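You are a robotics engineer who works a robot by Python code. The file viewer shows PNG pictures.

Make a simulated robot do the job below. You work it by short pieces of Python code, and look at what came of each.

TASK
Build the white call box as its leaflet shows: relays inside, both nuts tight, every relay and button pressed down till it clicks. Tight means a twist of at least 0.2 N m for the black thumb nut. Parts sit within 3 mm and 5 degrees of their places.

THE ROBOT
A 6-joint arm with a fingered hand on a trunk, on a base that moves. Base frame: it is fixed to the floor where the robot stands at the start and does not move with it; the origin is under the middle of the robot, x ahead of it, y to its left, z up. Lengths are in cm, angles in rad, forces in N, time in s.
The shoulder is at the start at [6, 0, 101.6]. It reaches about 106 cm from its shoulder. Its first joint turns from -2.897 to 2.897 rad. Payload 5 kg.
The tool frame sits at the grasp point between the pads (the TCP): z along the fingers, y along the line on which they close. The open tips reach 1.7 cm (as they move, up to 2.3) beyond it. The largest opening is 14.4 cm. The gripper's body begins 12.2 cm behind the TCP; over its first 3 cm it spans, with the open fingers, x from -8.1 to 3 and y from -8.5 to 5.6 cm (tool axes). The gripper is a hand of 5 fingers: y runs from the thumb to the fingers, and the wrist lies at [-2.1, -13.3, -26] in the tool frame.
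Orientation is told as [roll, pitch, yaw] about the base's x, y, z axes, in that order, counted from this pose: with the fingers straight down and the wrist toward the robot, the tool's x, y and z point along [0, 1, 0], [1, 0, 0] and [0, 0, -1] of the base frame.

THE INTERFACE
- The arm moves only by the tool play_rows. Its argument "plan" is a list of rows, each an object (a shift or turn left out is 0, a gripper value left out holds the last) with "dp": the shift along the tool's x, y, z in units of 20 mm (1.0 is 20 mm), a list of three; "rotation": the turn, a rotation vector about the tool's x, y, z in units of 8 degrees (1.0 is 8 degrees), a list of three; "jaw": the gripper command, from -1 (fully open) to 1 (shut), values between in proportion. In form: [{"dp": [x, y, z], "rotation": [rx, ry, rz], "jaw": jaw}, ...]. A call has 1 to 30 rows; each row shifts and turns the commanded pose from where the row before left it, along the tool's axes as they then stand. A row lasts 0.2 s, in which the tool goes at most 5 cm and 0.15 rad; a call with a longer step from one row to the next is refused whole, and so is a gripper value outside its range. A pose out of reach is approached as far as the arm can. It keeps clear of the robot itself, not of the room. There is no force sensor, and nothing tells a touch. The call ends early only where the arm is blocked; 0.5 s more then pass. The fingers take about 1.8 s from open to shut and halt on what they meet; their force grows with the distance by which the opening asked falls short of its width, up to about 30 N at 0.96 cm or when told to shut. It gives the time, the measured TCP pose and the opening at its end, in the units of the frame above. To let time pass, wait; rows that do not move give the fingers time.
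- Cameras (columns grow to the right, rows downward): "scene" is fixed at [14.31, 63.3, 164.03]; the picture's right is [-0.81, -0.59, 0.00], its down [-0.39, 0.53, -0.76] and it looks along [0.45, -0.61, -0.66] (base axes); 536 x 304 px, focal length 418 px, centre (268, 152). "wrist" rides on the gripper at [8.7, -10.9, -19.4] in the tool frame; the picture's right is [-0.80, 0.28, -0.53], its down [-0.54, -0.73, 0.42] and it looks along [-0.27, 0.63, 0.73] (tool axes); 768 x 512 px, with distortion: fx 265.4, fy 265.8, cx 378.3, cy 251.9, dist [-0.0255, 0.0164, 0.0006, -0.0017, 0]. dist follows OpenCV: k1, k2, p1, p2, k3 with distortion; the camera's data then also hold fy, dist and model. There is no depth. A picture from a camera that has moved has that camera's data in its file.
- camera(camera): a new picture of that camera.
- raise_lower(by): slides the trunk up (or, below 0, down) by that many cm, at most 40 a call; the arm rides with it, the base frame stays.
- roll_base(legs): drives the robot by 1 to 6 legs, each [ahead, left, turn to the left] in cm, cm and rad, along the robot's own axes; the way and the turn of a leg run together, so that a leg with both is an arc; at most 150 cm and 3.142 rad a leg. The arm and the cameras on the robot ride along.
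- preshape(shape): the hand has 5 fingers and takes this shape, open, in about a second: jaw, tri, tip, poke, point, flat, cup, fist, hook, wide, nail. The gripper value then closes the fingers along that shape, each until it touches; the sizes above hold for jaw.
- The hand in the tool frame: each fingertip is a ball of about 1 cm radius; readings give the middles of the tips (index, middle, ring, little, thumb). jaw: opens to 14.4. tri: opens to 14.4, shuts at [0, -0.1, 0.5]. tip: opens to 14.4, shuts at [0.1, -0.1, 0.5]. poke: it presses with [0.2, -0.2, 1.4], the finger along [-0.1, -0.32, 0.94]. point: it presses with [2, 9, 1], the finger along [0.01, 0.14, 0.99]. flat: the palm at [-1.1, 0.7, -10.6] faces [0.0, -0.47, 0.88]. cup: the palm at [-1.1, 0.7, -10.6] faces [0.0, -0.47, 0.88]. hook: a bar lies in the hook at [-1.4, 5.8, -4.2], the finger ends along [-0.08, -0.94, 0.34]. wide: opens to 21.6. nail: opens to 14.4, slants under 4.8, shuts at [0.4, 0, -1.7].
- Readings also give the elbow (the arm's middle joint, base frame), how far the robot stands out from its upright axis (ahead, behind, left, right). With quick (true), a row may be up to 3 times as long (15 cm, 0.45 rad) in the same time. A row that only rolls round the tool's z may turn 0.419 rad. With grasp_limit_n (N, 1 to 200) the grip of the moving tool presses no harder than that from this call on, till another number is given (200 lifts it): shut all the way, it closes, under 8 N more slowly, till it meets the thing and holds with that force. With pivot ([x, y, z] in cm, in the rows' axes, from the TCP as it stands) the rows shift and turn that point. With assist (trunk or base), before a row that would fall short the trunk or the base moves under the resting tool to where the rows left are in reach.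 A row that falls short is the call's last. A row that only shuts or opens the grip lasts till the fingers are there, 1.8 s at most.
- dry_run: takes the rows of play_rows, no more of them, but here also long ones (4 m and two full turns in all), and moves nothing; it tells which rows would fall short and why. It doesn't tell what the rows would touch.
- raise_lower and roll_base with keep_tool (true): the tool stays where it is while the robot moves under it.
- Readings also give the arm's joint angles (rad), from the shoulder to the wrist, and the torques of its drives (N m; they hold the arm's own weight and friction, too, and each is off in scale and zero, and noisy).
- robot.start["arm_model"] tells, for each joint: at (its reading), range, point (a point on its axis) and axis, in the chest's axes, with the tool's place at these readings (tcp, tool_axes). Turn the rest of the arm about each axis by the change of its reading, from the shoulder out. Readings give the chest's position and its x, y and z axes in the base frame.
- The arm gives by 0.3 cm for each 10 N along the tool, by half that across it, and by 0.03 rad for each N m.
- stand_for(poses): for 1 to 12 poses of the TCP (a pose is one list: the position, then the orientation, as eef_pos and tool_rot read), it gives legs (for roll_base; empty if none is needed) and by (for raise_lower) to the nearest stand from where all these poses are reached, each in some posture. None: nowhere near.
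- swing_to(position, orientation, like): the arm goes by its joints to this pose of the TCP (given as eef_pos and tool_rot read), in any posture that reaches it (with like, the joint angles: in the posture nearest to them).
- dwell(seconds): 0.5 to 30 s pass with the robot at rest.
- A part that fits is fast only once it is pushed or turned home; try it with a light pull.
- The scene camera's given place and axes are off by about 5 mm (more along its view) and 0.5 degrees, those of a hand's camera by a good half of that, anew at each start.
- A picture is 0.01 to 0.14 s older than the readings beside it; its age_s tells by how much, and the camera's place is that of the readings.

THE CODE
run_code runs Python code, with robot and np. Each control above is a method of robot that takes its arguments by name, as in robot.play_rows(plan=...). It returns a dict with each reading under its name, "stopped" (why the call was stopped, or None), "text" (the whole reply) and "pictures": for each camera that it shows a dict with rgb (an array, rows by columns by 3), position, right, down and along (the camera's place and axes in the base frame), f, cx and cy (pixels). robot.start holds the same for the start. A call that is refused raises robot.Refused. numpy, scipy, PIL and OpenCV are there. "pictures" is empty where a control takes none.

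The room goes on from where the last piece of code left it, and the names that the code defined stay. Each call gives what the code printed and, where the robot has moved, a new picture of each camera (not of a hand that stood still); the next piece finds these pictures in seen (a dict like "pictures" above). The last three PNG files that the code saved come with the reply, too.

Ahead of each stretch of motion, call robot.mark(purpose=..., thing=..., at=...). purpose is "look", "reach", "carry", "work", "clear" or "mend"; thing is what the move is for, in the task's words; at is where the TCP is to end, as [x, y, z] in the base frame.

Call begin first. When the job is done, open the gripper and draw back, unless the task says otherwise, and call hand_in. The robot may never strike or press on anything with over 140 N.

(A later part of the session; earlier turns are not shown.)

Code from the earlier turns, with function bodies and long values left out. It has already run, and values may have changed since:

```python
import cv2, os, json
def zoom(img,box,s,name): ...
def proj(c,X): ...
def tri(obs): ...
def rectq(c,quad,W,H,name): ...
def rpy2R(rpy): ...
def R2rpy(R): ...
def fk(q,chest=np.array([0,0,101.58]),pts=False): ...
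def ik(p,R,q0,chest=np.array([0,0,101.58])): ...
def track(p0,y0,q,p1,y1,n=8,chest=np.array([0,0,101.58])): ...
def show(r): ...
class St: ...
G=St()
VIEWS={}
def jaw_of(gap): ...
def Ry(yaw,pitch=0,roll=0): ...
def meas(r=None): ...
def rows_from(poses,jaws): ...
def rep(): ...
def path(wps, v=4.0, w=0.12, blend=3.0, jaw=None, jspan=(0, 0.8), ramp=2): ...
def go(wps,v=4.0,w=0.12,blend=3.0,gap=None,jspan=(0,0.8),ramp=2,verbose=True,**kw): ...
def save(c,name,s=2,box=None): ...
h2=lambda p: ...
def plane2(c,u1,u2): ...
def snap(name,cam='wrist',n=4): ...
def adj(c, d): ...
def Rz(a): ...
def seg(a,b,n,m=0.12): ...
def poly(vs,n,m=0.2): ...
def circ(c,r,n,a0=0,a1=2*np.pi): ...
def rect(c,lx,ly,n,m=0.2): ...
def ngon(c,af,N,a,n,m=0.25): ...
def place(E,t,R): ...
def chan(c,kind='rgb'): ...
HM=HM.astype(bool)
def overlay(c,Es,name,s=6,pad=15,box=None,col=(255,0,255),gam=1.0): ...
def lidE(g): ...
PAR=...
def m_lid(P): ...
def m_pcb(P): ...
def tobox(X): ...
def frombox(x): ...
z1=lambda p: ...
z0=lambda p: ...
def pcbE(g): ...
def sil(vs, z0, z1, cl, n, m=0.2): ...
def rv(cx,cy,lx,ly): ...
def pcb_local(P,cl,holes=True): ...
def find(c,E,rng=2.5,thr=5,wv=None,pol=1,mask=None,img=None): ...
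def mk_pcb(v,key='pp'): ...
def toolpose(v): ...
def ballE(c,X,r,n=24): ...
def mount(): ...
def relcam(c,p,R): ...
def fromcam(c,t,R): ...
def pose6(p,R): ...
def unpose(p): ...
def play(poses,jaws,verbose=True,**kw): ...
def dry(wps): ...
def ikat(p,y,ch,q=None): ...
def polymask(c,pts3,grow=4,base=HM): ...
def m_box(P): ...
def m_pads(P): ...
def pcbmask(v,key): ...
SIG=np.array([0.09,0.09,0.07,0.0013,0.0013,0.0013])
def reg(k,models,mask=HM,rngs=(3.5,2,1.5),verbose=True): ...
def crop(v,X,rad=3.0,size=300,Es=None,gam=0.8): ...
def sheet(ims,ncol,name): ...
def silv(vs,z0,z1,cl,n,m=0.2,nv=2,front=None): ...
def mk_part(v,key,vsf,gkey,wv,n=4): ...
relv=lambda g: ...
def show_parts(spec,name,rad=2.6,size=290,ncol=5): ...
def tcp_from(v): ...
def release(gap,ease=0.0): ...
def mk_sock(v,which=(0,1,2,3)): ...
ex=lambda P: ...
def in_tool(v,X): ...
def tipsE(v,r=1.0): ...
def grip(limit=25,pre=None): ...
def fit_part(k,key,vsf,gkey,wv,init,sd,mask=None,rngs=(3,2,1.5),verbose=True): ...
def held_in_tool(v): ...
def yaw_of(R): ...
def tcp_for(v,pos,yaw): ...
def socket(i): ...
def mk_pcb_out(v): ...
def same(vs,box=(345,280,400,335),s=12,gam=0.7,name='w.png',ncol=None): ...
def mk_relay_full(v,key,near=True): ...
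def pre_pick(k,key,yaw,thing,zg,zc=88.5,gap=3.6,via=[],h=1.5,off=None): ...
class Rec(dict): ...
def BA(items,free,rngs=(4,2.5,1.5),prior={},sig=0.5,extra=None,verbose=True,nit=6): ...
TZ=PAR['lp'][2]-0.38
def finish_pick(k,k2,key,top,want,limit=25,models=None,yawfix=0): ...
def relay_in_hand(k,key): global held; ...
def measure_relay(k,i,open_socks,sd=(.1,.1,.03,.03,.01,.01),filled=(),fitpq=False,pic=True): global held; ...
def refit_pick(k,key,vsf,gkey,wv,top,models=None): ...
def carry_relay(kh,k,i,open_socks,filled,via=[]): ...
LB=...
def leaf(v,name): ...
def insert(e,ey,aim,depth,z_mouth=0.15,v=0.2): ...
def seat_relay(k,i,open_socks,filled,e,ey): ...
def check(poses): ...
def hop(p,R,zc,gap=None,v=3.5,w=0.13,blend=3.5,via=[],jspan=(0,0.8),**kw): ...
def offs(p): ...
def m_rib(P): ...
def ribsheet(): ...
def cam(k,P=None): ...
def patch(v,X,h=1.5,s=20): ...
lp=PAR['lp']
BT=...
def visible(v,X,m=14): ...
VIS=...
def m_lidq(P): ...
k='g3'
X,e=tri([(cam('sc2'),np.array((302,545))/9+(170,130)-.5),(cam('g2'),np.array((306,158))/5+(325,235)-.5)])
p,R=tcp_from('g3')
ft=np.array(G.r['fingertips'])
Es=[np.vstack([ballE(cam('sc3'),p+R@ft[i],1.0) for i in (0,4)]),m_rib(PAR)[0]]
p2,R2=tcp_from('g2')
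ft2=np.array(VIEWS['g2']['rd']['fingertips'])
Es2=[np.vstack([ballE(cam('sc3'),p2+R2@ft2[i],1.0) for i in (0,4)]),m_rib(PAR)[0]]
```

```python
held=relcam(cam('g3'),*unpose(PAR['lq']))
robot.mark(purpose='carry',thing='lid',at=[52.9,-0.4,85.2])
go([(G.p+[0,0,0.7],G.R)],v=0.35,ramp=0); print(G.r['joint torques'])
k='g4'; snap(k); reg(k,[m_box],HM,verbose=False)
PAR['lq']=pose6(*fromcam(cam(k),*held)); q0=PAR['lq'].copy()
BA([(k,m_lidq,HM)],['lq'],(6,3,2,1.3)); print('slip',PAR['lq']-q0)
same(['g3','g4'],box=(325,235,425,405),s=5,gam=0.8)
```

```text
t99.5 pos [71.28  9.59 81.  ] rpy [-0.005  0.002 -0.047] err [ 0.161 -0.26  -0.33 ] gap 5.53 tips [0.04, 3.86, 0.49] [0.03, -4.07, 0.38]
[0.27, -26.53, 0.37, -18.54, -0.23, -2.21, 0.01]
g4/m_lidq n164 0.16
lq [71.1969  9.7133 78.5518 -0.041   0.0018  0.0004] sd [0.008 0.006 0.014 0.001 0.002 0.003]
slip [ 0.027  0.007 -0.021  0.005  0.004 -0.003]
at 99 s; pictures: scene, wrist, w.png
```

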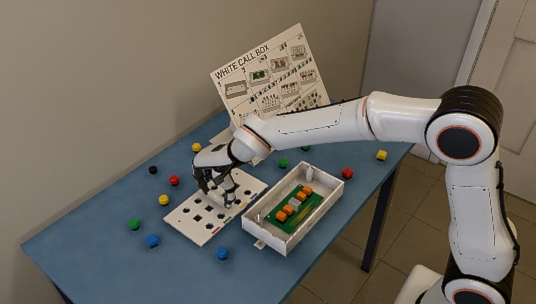

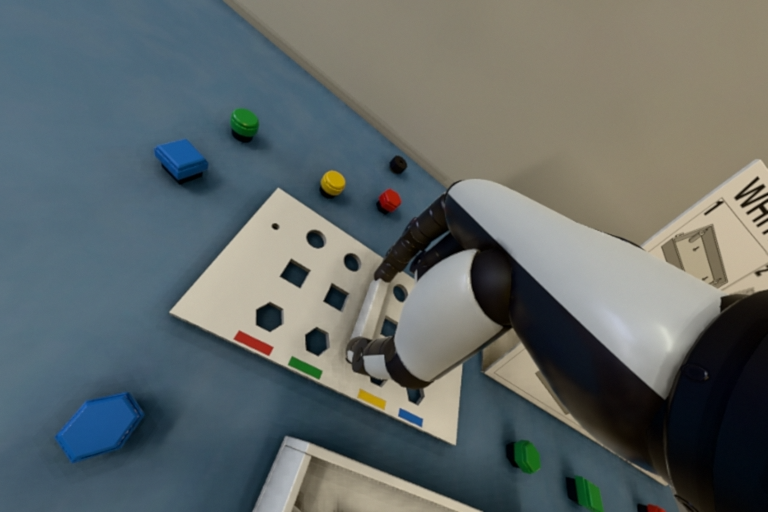

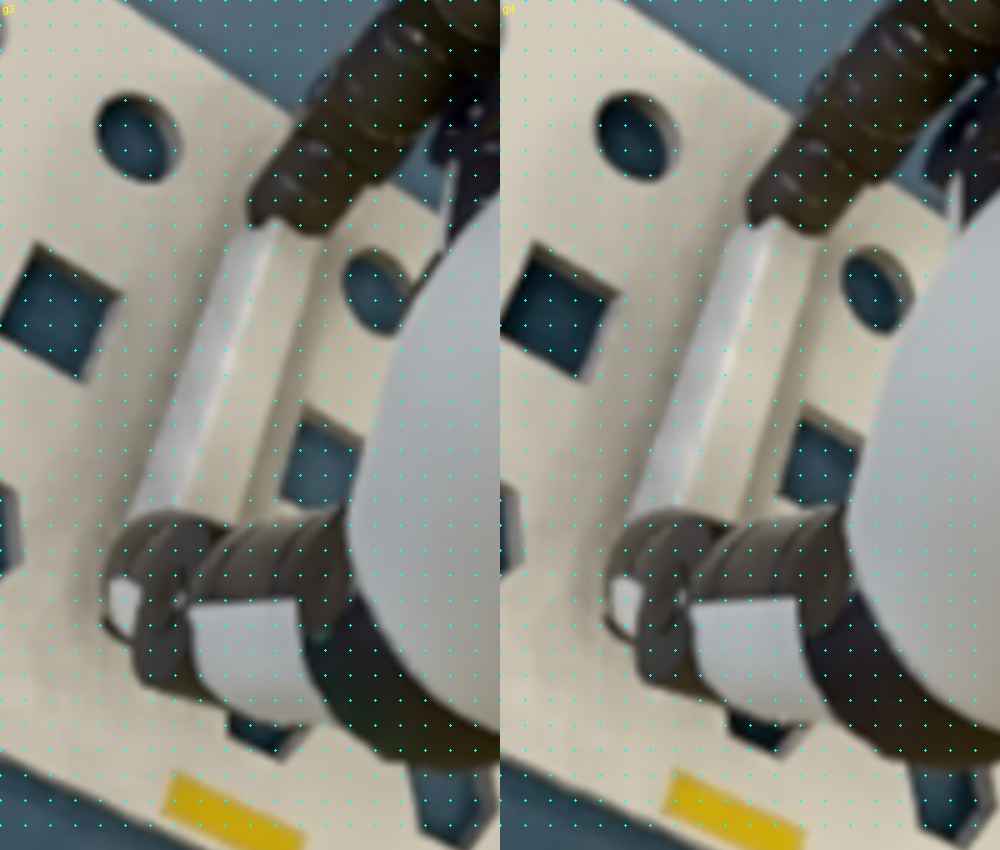

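```python
from scipy.spatial import ConvexHull
COL={'red':(0.9,-0.55,-0.35),'grn':(-0.3,1.0,-0.7),'yel':(0.3,0.3,-0.6),'blu':(-0.9,0,0.9),'nut':(-0.2,-0.5,-0.7)}
NS={'r':24,'s':4,'h':6}
def ring(af,N,z):
    r=af/2/np.cos(np.pi/N) if N<12 else af/2; a=(2*np.arange(N)+1)*np.pi/N; return np.c_[r*np.cos(a),r*np.sin(a),np.full(N,z)]
def verts(P,name):
    if name.startswith('nut'):
        d,z0,z1=P['g_n']; return np.vstack([ring(d,24,z0),ring(d,24,z1)])
    sh=name[4]; w,z0,z1,w2,z2=P['g_'+sh]; N=NS[sh]; return np.vstack([ring(w,N,z0),ring(w,N,z1),ring(w2,N,z2)])
def mk_hull(v,name,key=None,keep=None,step=2.5):
    key=key or name; st={}
    def hull(P):
        p,R=unpose(P[key]); V=verts(P,name)@R.T+p
        if P is PAR or 'a' not in st:
            uv=proj(cam(v),V); h=ConvexHull(uv).vertices[::-1]; A=[];B=[];S=[]
            for i,j in zip(h,np.roll(h,-1)):
                L=np.linalg.norm(uv[i]-uv[j]); rnd=len(V)>20
                if rnd: ss=(np.arange(max(1,int(L/step)))+.5)/max(1,int(L/step))
                elif L<3: continue
                else:
                    n=max(1,int((L-3)/step)+1); ss=np.array([0.5]) if n==1 else np.linspace(1.8/L,1-1.8/L,n)
                for s in ss: A.append(i);B.append(j);S.append(s)
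            A,B,S=np.array(A),np.array(B),np.array(S)[:,None]
            if keep is not None:
                ok=keep(proj(cam(v),V[A]*(1-S)+V[B]*S)); A,B,S=A[ok],B[ok],S[ok]
            st.update(a=A,b=B,s=S)
        A,B,S=st['a'],st['b'],st['s']; T=V[B]-V[A]
        return np.hstack([V[A]*(1-S)+V[B]*S,T/np.linalg.norm(T,axis=1,keepdims=True)]),-1,COL[name[:3]]
    hull.__name__=key; return hull
PAR['g_r']=np.array([2.4,1.2,1.9,2.1,2.3]);PAR['g_s']=PAR['g_r'].copy();PAR['g_h']=np.array([2.3,1.2,1.9,2.0,2.3]);PAR['g_n']=np.array([2.2,0.3,1.5])
VIS['red_r']=['c0','w0','a0','b1','d0']; VIS['yel_h']=['a4','a3','c2','b3','e2','f2','a1']; VIS['grn_h']=['e0','g1','a1','a2','f0','c0']; VIS['nutB']=['e0','d0','a1','w0','a0']; VIS['yel_s']=['f0','d0','a0','w0','c2']; VIS['blu_r']=['c0','a0','w0','g0']
def score(n,vs,p):
    PAR[n]=p; s=0
    for v in vs:
        E,pol,wv=mk_hull(v,n)(PAR); ok,uv,nn=find(cam(v),E,3,wv=wv,pol=pol); d=((proj(cam(v),E[:,:3])-uv)*nn).sum(1)[ok]; s+=np.exp(-d*d/1.0).sum()/len(E)
    return s
for n,p in BT.items():
    vs=VIS[n][:6]; g='g_n' if n[:3]=='nut' else 'g_'+n[4]; best=None
    for y in ([0] if g in('g_n','g_r') else np.arange(-0.5,0.5,0.125)*2*np.pi/NS[n[4]]):
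        PAR[n]=np.array([p[0]-0.2,p[1],TZ,y])
        BA([(v,mk_hull(v,n),HM) for v in vs],[n],(5,3),prior={n:(PAR[n].copy(),np.array([1,1,1e-3,0.1 if g[2] in 'sh' else 1e-3]))},verbose=False,sig=1.0,nit=3)
        s=score(n,vs,PAR[n])
        if best is None or s>best[0]: best=(s,PAR[n].copy())
    PAR[n]=best[1]
for sh in 'rshn':
    ns=[n for n in BT if (n[:3]=='nut')==(sh=='n') and (sh=='n' or n[4]==sh)]
    pr={n:(PAR[n].copy(),np.array([1,1,1e-3,0.3 if sh in 'sh' else 1e-3])) for n in ns}; pr['g_'+sh]=(PAR['g_'+sh].copy(),np.full(len(PAR['g_'+sh]),0.2))
    BA([(v,mk_hull(v,n),HM) for n in ns for v in VIS[n][:6]],ns+['g_'+sh],(3,2,1.3),prior=pr)
sheet([crop(v,PAR[n][:3]+[0,0,1.3],2.4,250,mk_hull(v,n)(PAR)[0]) for n in BT for v in VIS[n][:2]],6,'w.png')
```

```text
c0/red_r n32 0.22 | w0/red_r n28 0.19 | a0/red_r n10 0.14 | b1/red_r n30 0.29 | d0/red_r n20 0.11 | a4/grn_r n41 0.19 | a3/grn_r n28 0.27 | g1/grn_r n30 0.15 | a2/grn_r n28 0.15 | g0/grn_r n30 0.22 | b1/grn_r n30 0.21 | a4/yel_r n24 0.19 | g1/yel_r n30 0.13 | a3/yel_r n30 0.11 | a2/yel_r n28 0.17 | g0/yel_r n28 0.19 | b1/yel_r n28 0.21 | c0/blu_r n33 0.19 | a0/blu_r n28 0.25 | w0/blu_r n28 0.29 | g0/blu_r n30 0.34
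red_r [ 64.8098 -39.7577  77.8683   0.    ] sd [0.014 0.012 0.001 0.001]
grn_r [82.8023 28.6159 77.8684  0.    ] sd [0.006 0.006 0.001 0.001]
yel_r [82.7692 18.4019 77.8684  0.    ] sd [0.007 0.007 0.001 0.001]
blu_r [ 58.6869 -35.1084  77.8683   0.    ] sd [0.011 0.011 0.001 0.001]
g_r [2.4409 1.0906 1.9994 2.1776 2.3553] sd [0.009 0.011 0.03  0.029 0.019]
c0/red_s n65 0.26 | e0/red_s n63 0.20 | d0/red_s n34 0.12 | c2/red_s n38 0.12 | f0/red_s n30 0.20 | b3/red_s n36 0.10 | e0/grn_s n35 0.24 | f0/grn_s n18 0.23 | g1/grn_s n36 0.14 | b1/grn_s n21 0.15 | g0/grn_s n21 0.15 | a0/grn_s n15 0.19 | f0/yel_s n39 0.18 | d0/yel_s n42 0.15 | a0/yel_s n23 0.16 | w0/yel_s n17 0.10 | c2/yel_s n29 0.13 | g1/blu_s n51 0.17 | a2/blu_s n38 0.20 | g0/blu_s n32 0.20 | f2/blu_s n34 0.19 | b1/blu_s n32 0.21 | e2/blu_s n33 0.23
red_s [ 47.4704 -19.8576  77.8686  -0.3017] sd [0.005 0.004 0.001 0.004]
grn_s [ 63.9667 -23.376   77.8682  -0.0903] sd [0.011 0.011 0.001 0.01 ]
yel_s [ 42.7421 -32.9581  77.8683   0.1186] sd [0.007 0.007 0.001 0.008]
blu_s [75.2538 29.4662 77.8683 -0.3448] sd [0.008 0.006 0.001 0.007]
g_s [2.4644 1.0364 1.9522 2.1736 2.3156] sd [0.007 0.008 0.034 0.022 0.014]
g1/red_h n20 0.24 | a4/red_h n38 0.23 | a3/red_h n32 0.13 | a2/red_h n16 0.32 | g0/red_h n15 0.11 | b1/red_h n15 0.13 | e0/grn_h n33 0.25 | g1/grn_h n31 0.37 | a1/grn_h n19 0.10 | a2/grn_h n25 0.20 | f0/grn_h n14 0.23 | c0/grn_h n21 0.20 | a4/yel_h n28 0.19 | a3/yel_h n25 0.12 | c2/yel_h n11 0.17 | b3/yel_h n11 0.14 | e2/yel_h n11 0.19 | f2/yel_h n11 0.20 | g1/blu_h n86 0.18 | f2/blu_h n38 0.16 | e2/blu_h n38 0.23 | g0/blu_h n38 0.16 | b3/blu_h n42 0.35 | b1/blu_h n37 0.34
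red_h [86.0006 11.3752 77.8686  0.1518] sd [0.008 0.011 0.001 0.015]
grn_h [ 65.0138 -12.5565  77.8681  -0.5827] sd [0.009 0.009 0.001 0.018]
yel_h [90.655  -2.6955 77.8684  0.1602] sd [0.014 0.02  0.001 0.023]
blu_h [58.7881 22.0462 77.8683 -0.5098] sd [0.003 0.003 0.001 0.005]
g_h [2.4711 1.0803 1.9973 2.0085 2.4133] sd [0.006 0.009 0.019 0.034 0.019]
a4/nutA n29 0.22 | g1/nutA n29 0.19 | a2/nutA n27 0.12 | g0/nutA n28 0.13 | b1/nutA n28 0.15 | f2/nutA n24 0.21 | e0/nutB n30 0.28 | d0/nutB n28 0.28 | a1/nutB n28 0.35 | w0/nutB n0 0.00 | a0/nutB n18 0.08
nutA [94.5687 11.7207 77.8684  0.    ] sd [0.017 0.012 0.001 0.001]
nutB [ 53.4706 -43.555   77.8683  -0.    ] sd [0.012 0.015 0.001 0.001]
g_n [2.3742 0.3138 1.5803] sd [0.015 0.021 0.017]
at 99 s; pictures: w.png
```

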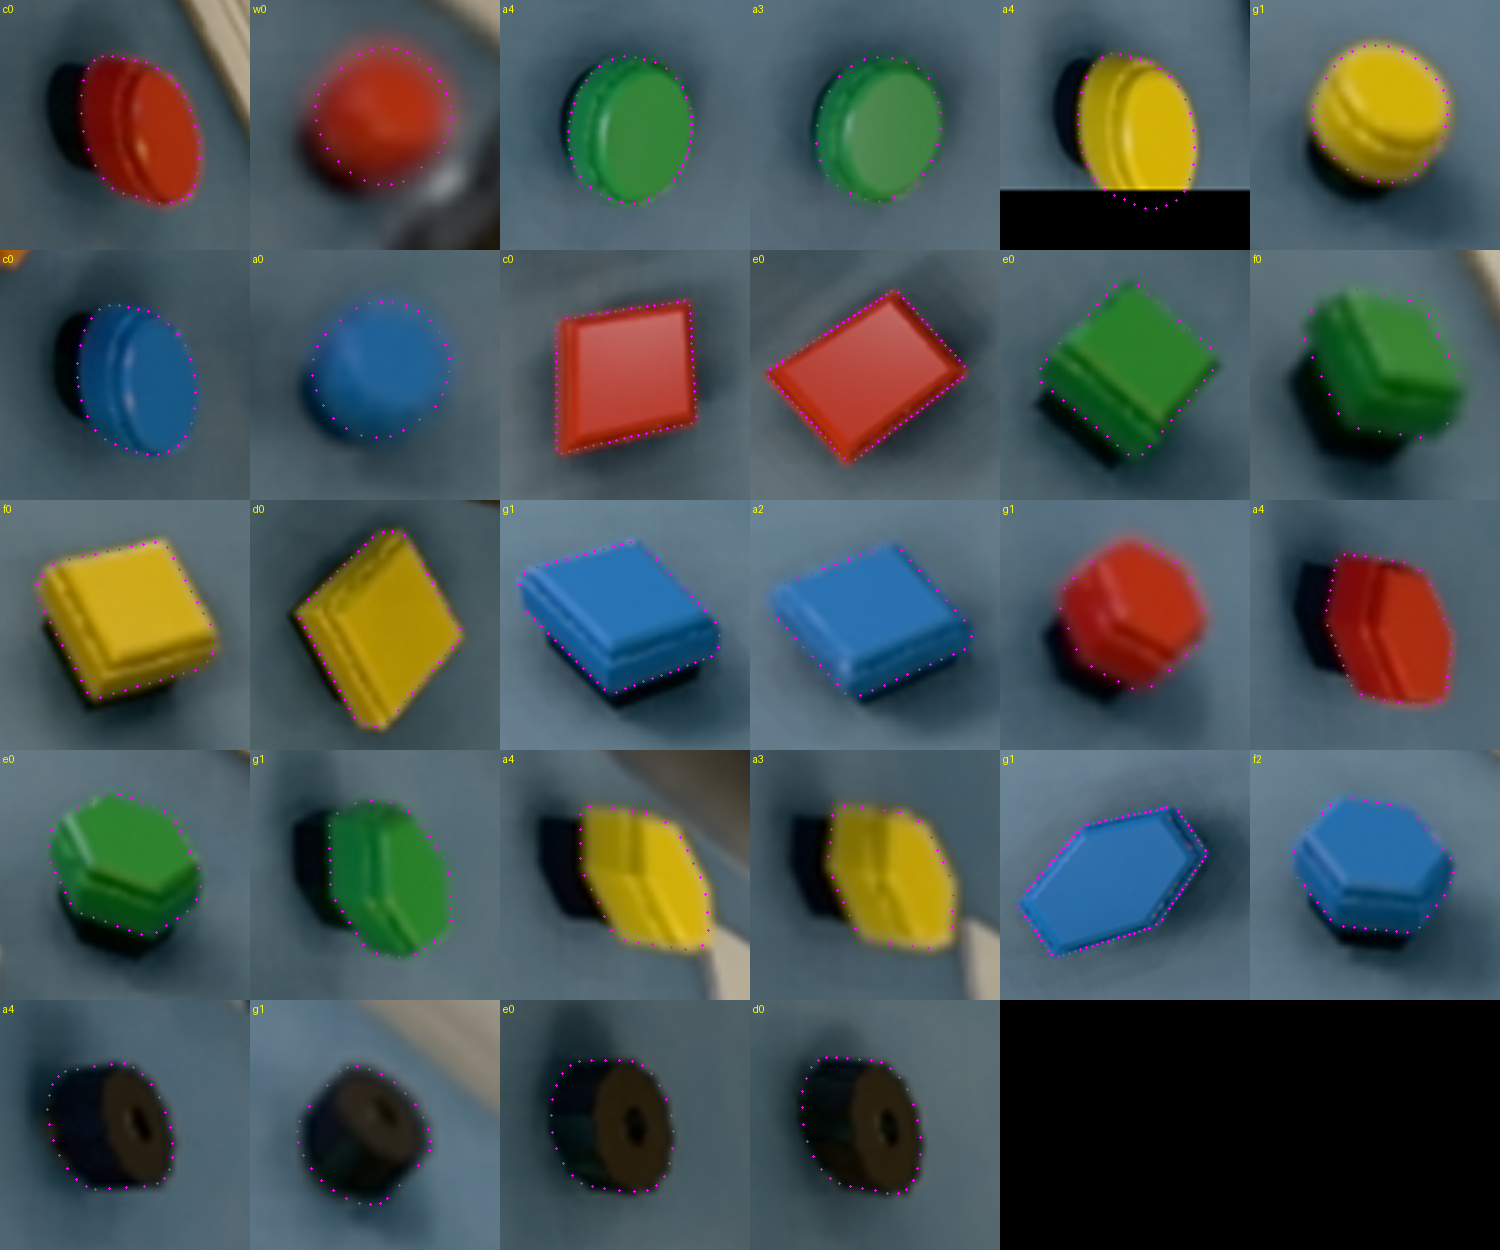

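```python
def studE(s,h=1.8,r=0.28): return np.vstack([place(np.vstack([circ((3,s*11.2,0),0.95,16),circ((3,s*11.2,0),r,8),circ((3,s*11.2,h),r,8)]),PAR['bp'][:3],Rz(PAR['bp'][3]))])
sheet([crop(v,frombox((3,11.2,0.7)),2.0,370,studE(1)) for v in ('c0','c2','b3','e2')]+[crop(v,frombox((3,-11.2,0.7)),2.0,370,studE(-1)) for v in ('c0','e0','g0','d0')]+[crop(v,frombox((3,s*11.2,0.7)),2.0,370) for v,s in (('c0',1),('c0',-1),('e0',-1),('b1',-1))],4,'w.png')
```

```text
at 99 s; pictures: w.png
```

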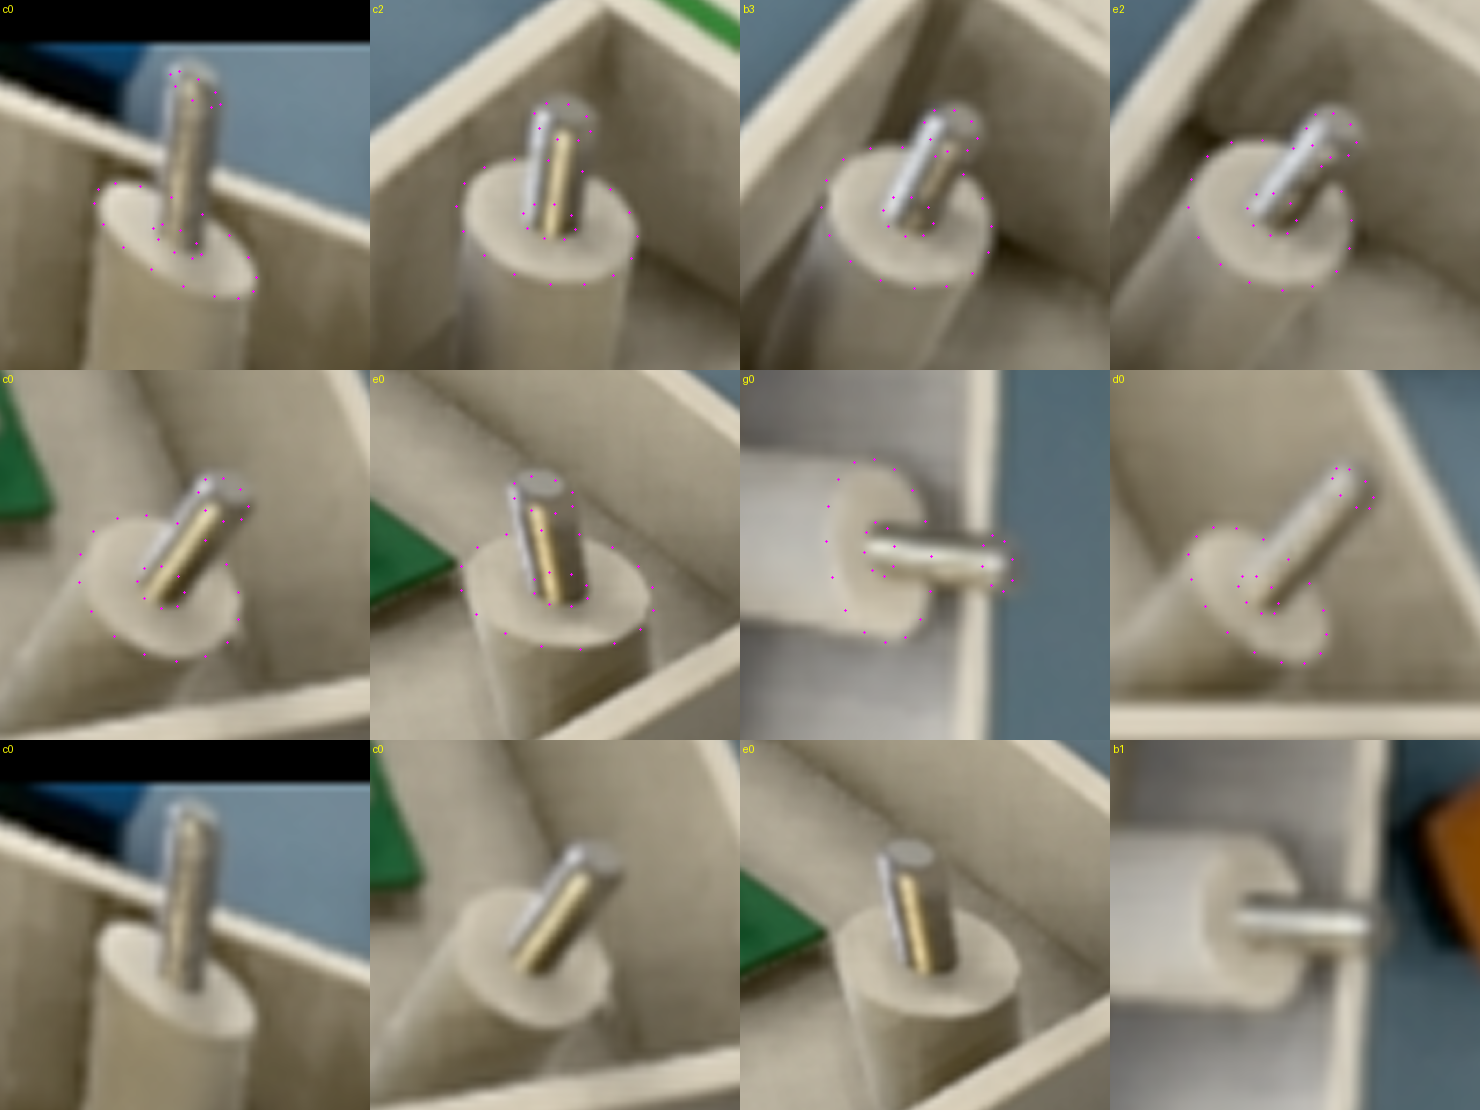

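```python
held=relcam(cam('g4'),*unpose(PAR['lq']))
ONTABLE=set(BT)
def landmarks(k,mask):
    its=[]
    for n in ONTABLE:
        X=PAR[n][:3]+[0,0,1.5]
        if visible(k,X,10) and not mask[tuple(np.int32(proj(cam(k),X))[::-1])]:
            # skip those behind the leaflet
            cp=cam(k)['position']; nl=np.cross(LB[1]-LB[2],LB[0]-LB[2]); t=((LB[0]-cp)@nl)/((X-cp)@nl); hit=cp+t*(X-cp)
            if 0<t<1 and hit[1]<-5 and hit[2]<106: continue
            its.append((k,mk_hull(k,n),mask))
    return its
def lidmask(k,base=HM,grow=3):
    p,R=unpose(PAR['lq']); return polymask(cam(k),np.array([(x,y,z) for x,y in rv(0,0,14,26.4) for z in (0,-0.55)])@R.T+p,grow,base)
HW=np.zeros((512,768),np.uint8); cv2.fillPoly(HW,[np.int32([(345,335),(365,275),(385,255),(400,262),(380,345),(365,352)])],1); HW=HW.astype(bool)|HM
def measure_lid(k,pic=True):
    snap(k); PAR['v_'+k]=np.zeros(6); PAR['lq']=pose6(*fromcam(cam(k),*held))
    BA([(k,m_lidq,HW)],['lq'],(5,3,1.5),verbose=False); mk=lidmask(k); h2_=relcam(cam(k),*unpose(PAR['lq']))
    BA([(k,m_box,mk)]+landmarks(k,mk),['v_'+k],(3.5,2,1.3),prior={'v_'+k:(np.zeros(6),SIG*1.3)})
    PAR['lq']=pose6(*fromcam(cam(k),*h2_)); BA([(k,m_lidq,HW)],['lq'],(1.5,1.2),verbose=False)
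    p,R=unpose(PAR['lq']); print('lid in box',tobox(p),'yaw %.4f'%(PAR['lq'][3]-PAR['bp'][3]),'tilt',PAR['lq'][4:],'true-cmd',tcp_from(k)[0]-G.p,G.r['joint torques'])
    for s in (1,-1): print('  hole',s,tobox(p+R@np.array([3,s*11.2,-0.5]))-[3,s*11.2,0])
    if pic: overlay(cam(k),[m_lidq(PAR)[0],m_box(PAR)[0]],'w.png',s=7)
    return p,R
G.off=np.array([0.15,0.0,-0.15])
p,R=tcp_for('g4',frombox((0,0,3.05)),PAR['bp'][3]); print(p,R2rpy(R))
hop(p,R,89.6,v=2.5,blend=3)
pl,Rl=measure_lid('g5')
```

```text
[52.741 -0.324 87.975] [ 0.     0.    -0.054]
t103.4 pos [52.99 -0.28 88.11] rpy [-0.005  0.002 -0.047] err [0.249 0.044 0.135] gap 5.53 tips [0.04, 3.86, 0.49] [0.03, -4.07, 0.38]
g5/m_box n2 1.03 | g5/nutB n28 0.15 | g5/yel_r n29 0.21 | g5/nutA n28 0.14 | g5/yel_h n10 0.20 | g5/red_h n12 0.15 | g5/grn_r n30 0.18 | g5/blu_s n31 0.18 | g5/blu_h n34 0.23 | g5/blu_r n30 0.30
v_g5 [ 0.0998  0.0461 -0.0845 -0.0002 -0.0006  0.0004] sd [0.049 0.024 0.014 0.001 0.001 0.   ]
lid in box [0.031 0.04  3.153] yaw 0.0044 tilt [ 0.004 -0.   ] true-cmd [ 0.191  0.041 -0.042] [-0.89, -12.51, -0.14, -19.49, 0.13, -2.17, 0.18]
  hole 1 [-0.018  0.055  2.694]
  hole -1 [0.081 0.055 2.613]
at 103 s; pictures: scene, wrist, w.png
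```

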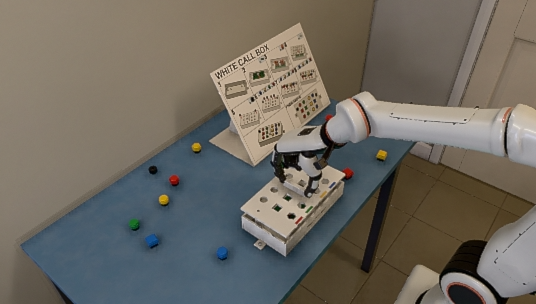

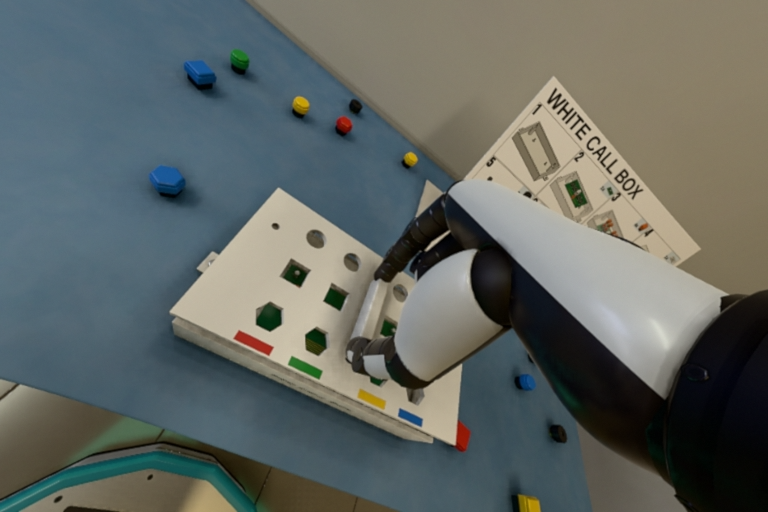

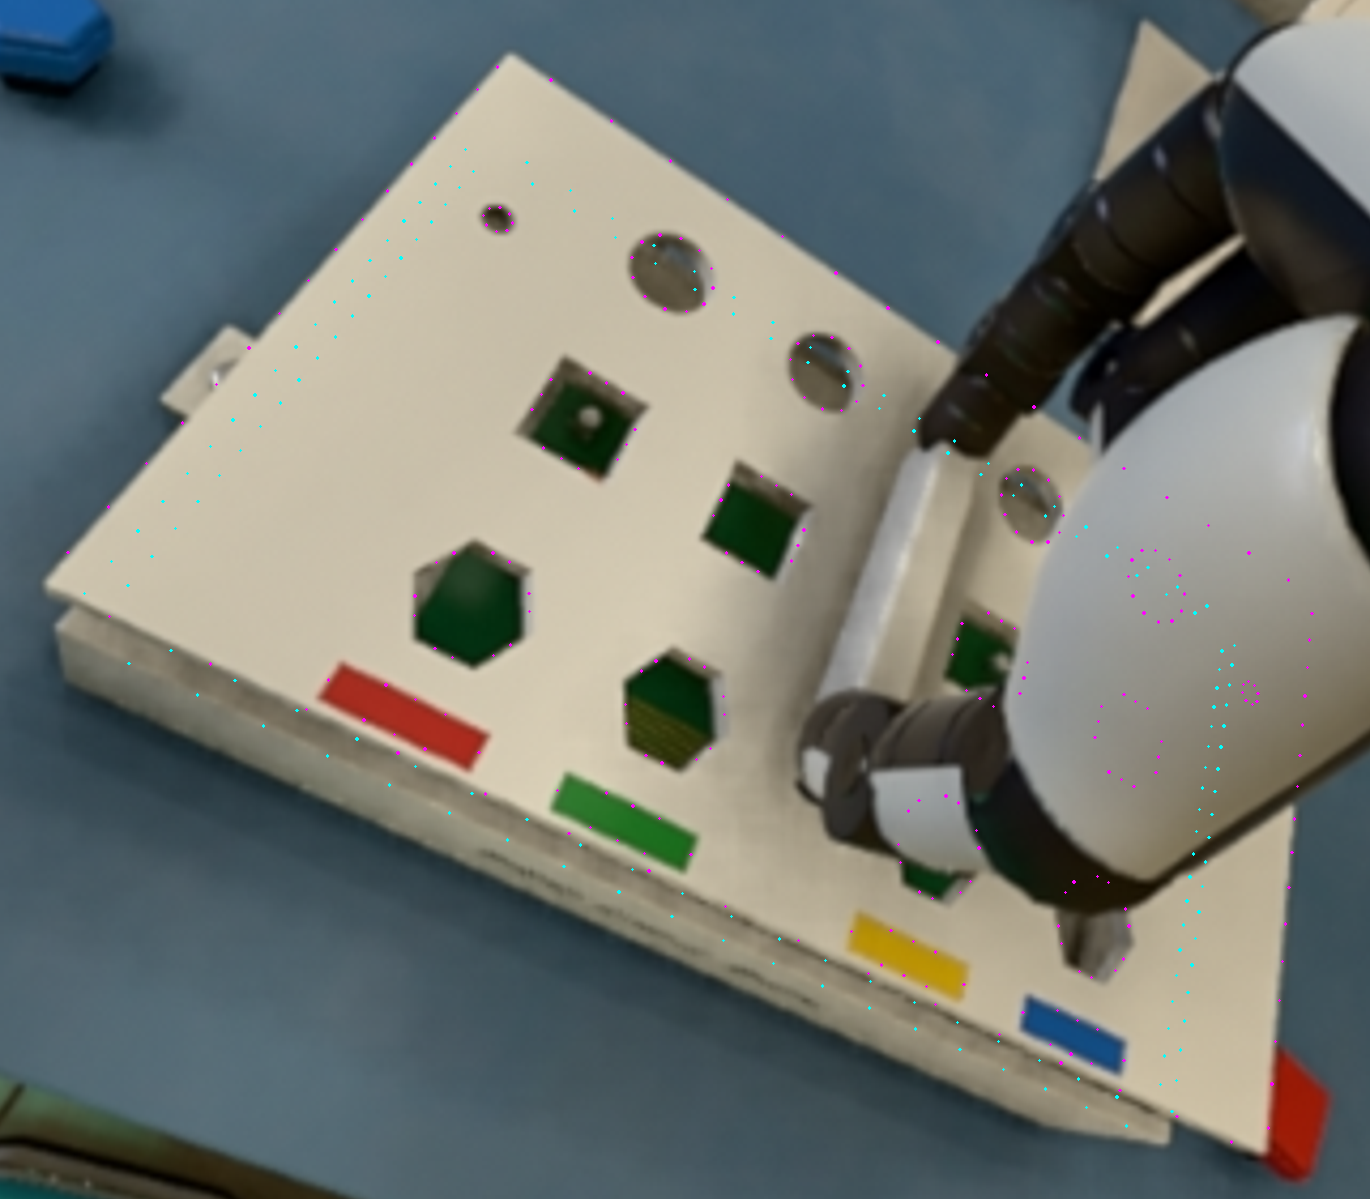

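```python
R=Rz(-0.0044)@G.R; p=G.p+[-0.03,-0.04,0]
play([(p+[0,0,-0.35],R),(p+[0,0,-0.6],R),(p+[0,0,-0.8],R),(p+[0,0,-1.0],R),(p+[0,0,-1.2],R)],[None]*5)
pl,Rl=measure_lid('g6')
```

```text
t104.9 pos [52.92 -0.46 86.82] rpy [-0.004  0.001 -0.056] err [ 0.209 -0.096  0.045] gap 5.53 tips [0.04, 3.86, 0.49] [0.03, -4.07, 0.38]
g6/m_box n0 0.00 | g6/nutB n27 0.14 | g6/yel_r n30 0.22 | g6/nutA n25 0.16 | g6/yel_h n10 0.13 | g6/red_h n12 0.18 | g6/red_s n21 0.08 | g6/grn_r n30 0.19 | g6/blu_s n33 0.12 | g6/blu_h n37 0.24
v_g6 [ 0.0734 -0.0227 -0.1199  0.0016  0.001   0.0015] sd [0.034 0.022 0.012 0.    0.001 0.   ]
lid in box [-0.006 -0.076  1.98 ] yaw -0.0041 tilt [ 0.004 -0.001] true-cmd [ 0.165 -0.029 -0.007] [-0.07, -12.74, -0.05, -19.21, 0.06, -2.49, 0.02]
  hole 1 [ 0.04  -0.086  1.527]
  hole -1 [-0.052 -0.086  1.436]
at 105 s; pictures: scene, wrist, w.png
```

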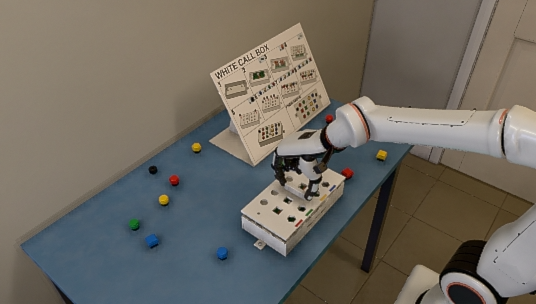

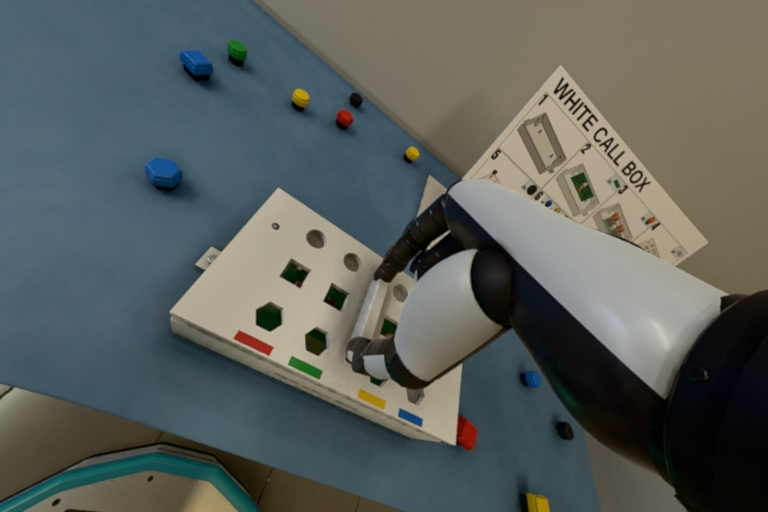

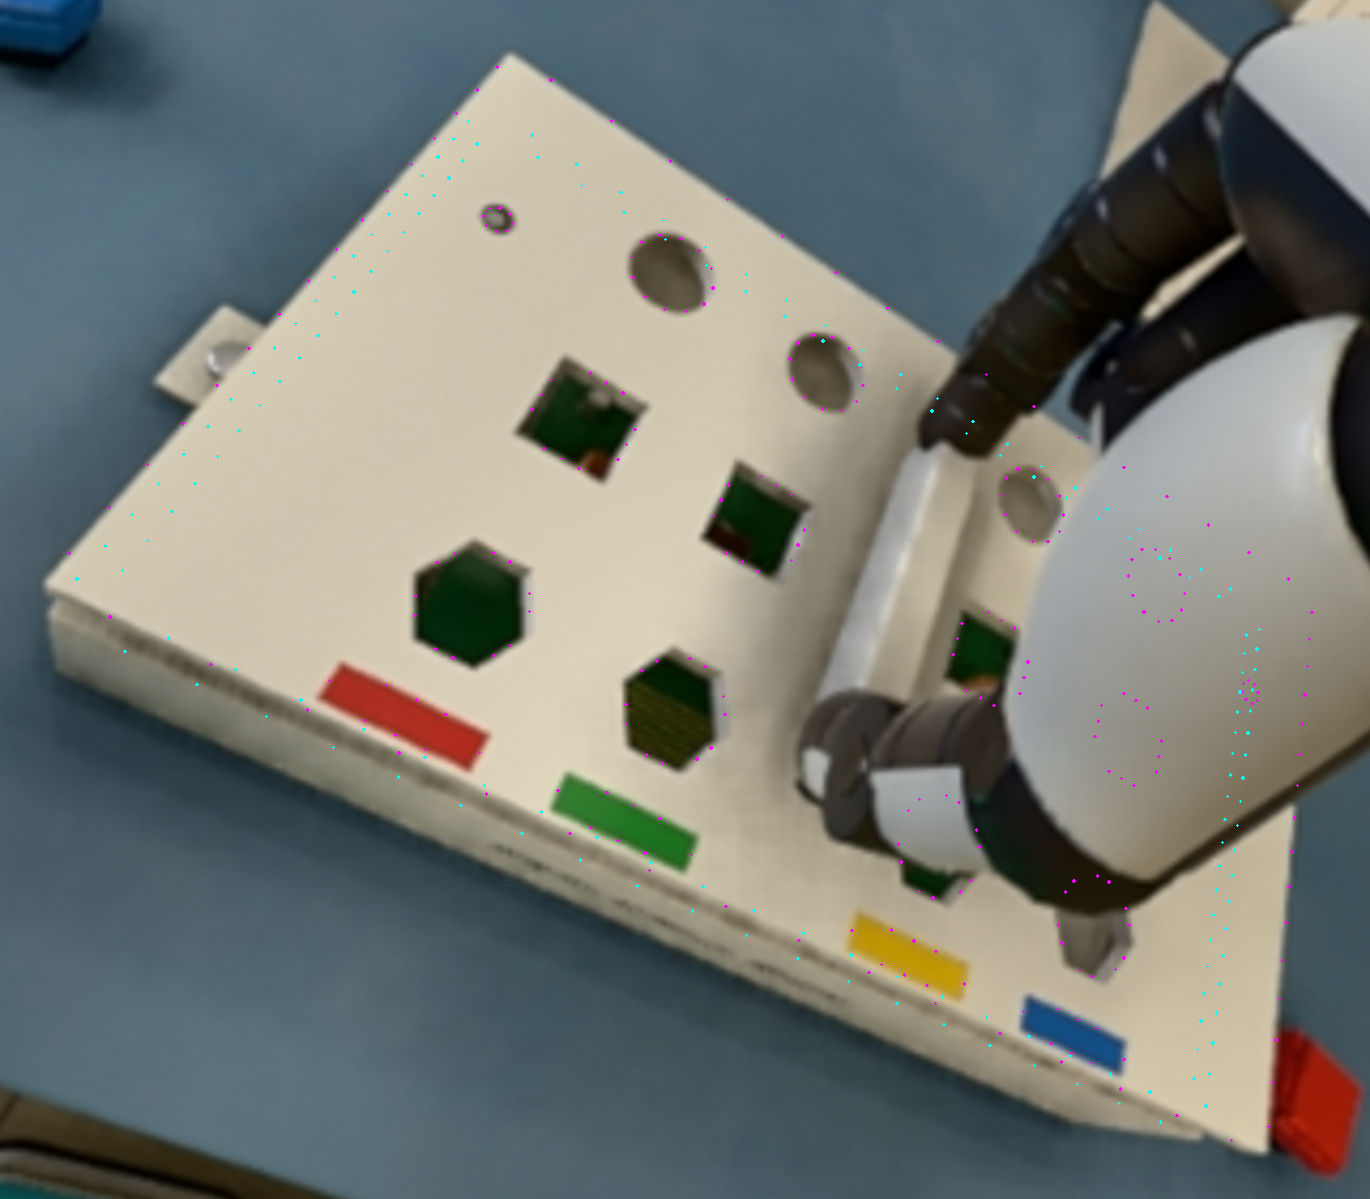

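```python
go([(G.p+[0,0.05,-1.75],Rz(0.002)@G.R)],v=0.45,ramp=0)
pl,Rl=measure_lid('g7')
sc=snap('sc4','scene',8); zoom(sc['rgb'],(230,145,360,265),9,'s.png')
```

```text
t105.9 pos [52.94 -0.37 85.45] rpy [-0.007 -0.001 -0.055] err [ 0.229 -0.056  0.425] gap 5.53 tips [-0.01, 3.65, 0.49] [0.03, -4.07, 0.38]
g7/m_box n0 0.00 | g7/yel_r n30 0.20 | g7/nutA n24 0.14 | g7/yel_h n11 0.08 | g7/red_h n13 0.14 | g7/red_s n33 0.18 | g7/grn_r n30 0.23 | g7/blu_s n34 0.14 | g7/blu_h n37 0.25
v_g7 [ 0.0775  0.0656 -0.0527  0.0022  0.0003  0.0016] sd [0.036 0.024 0.013 0.    0.001 0.   ]
lid in box [ 0.044 -0.027  0.632] yaw -0.0004 tilt [-0.002 -0.001] true-cmd [ 0.228 -0.014  0.349] [0.3, -9.94, 0.11, -13.82, 0.06, -1.76, -0.08]
  hole 1 [ 0.049 -0.029  0.112]
  hole -1 [ 0.04  -0.029  0.156]
at 106 s; pictures: scene, wrist, w.png, s.png
```

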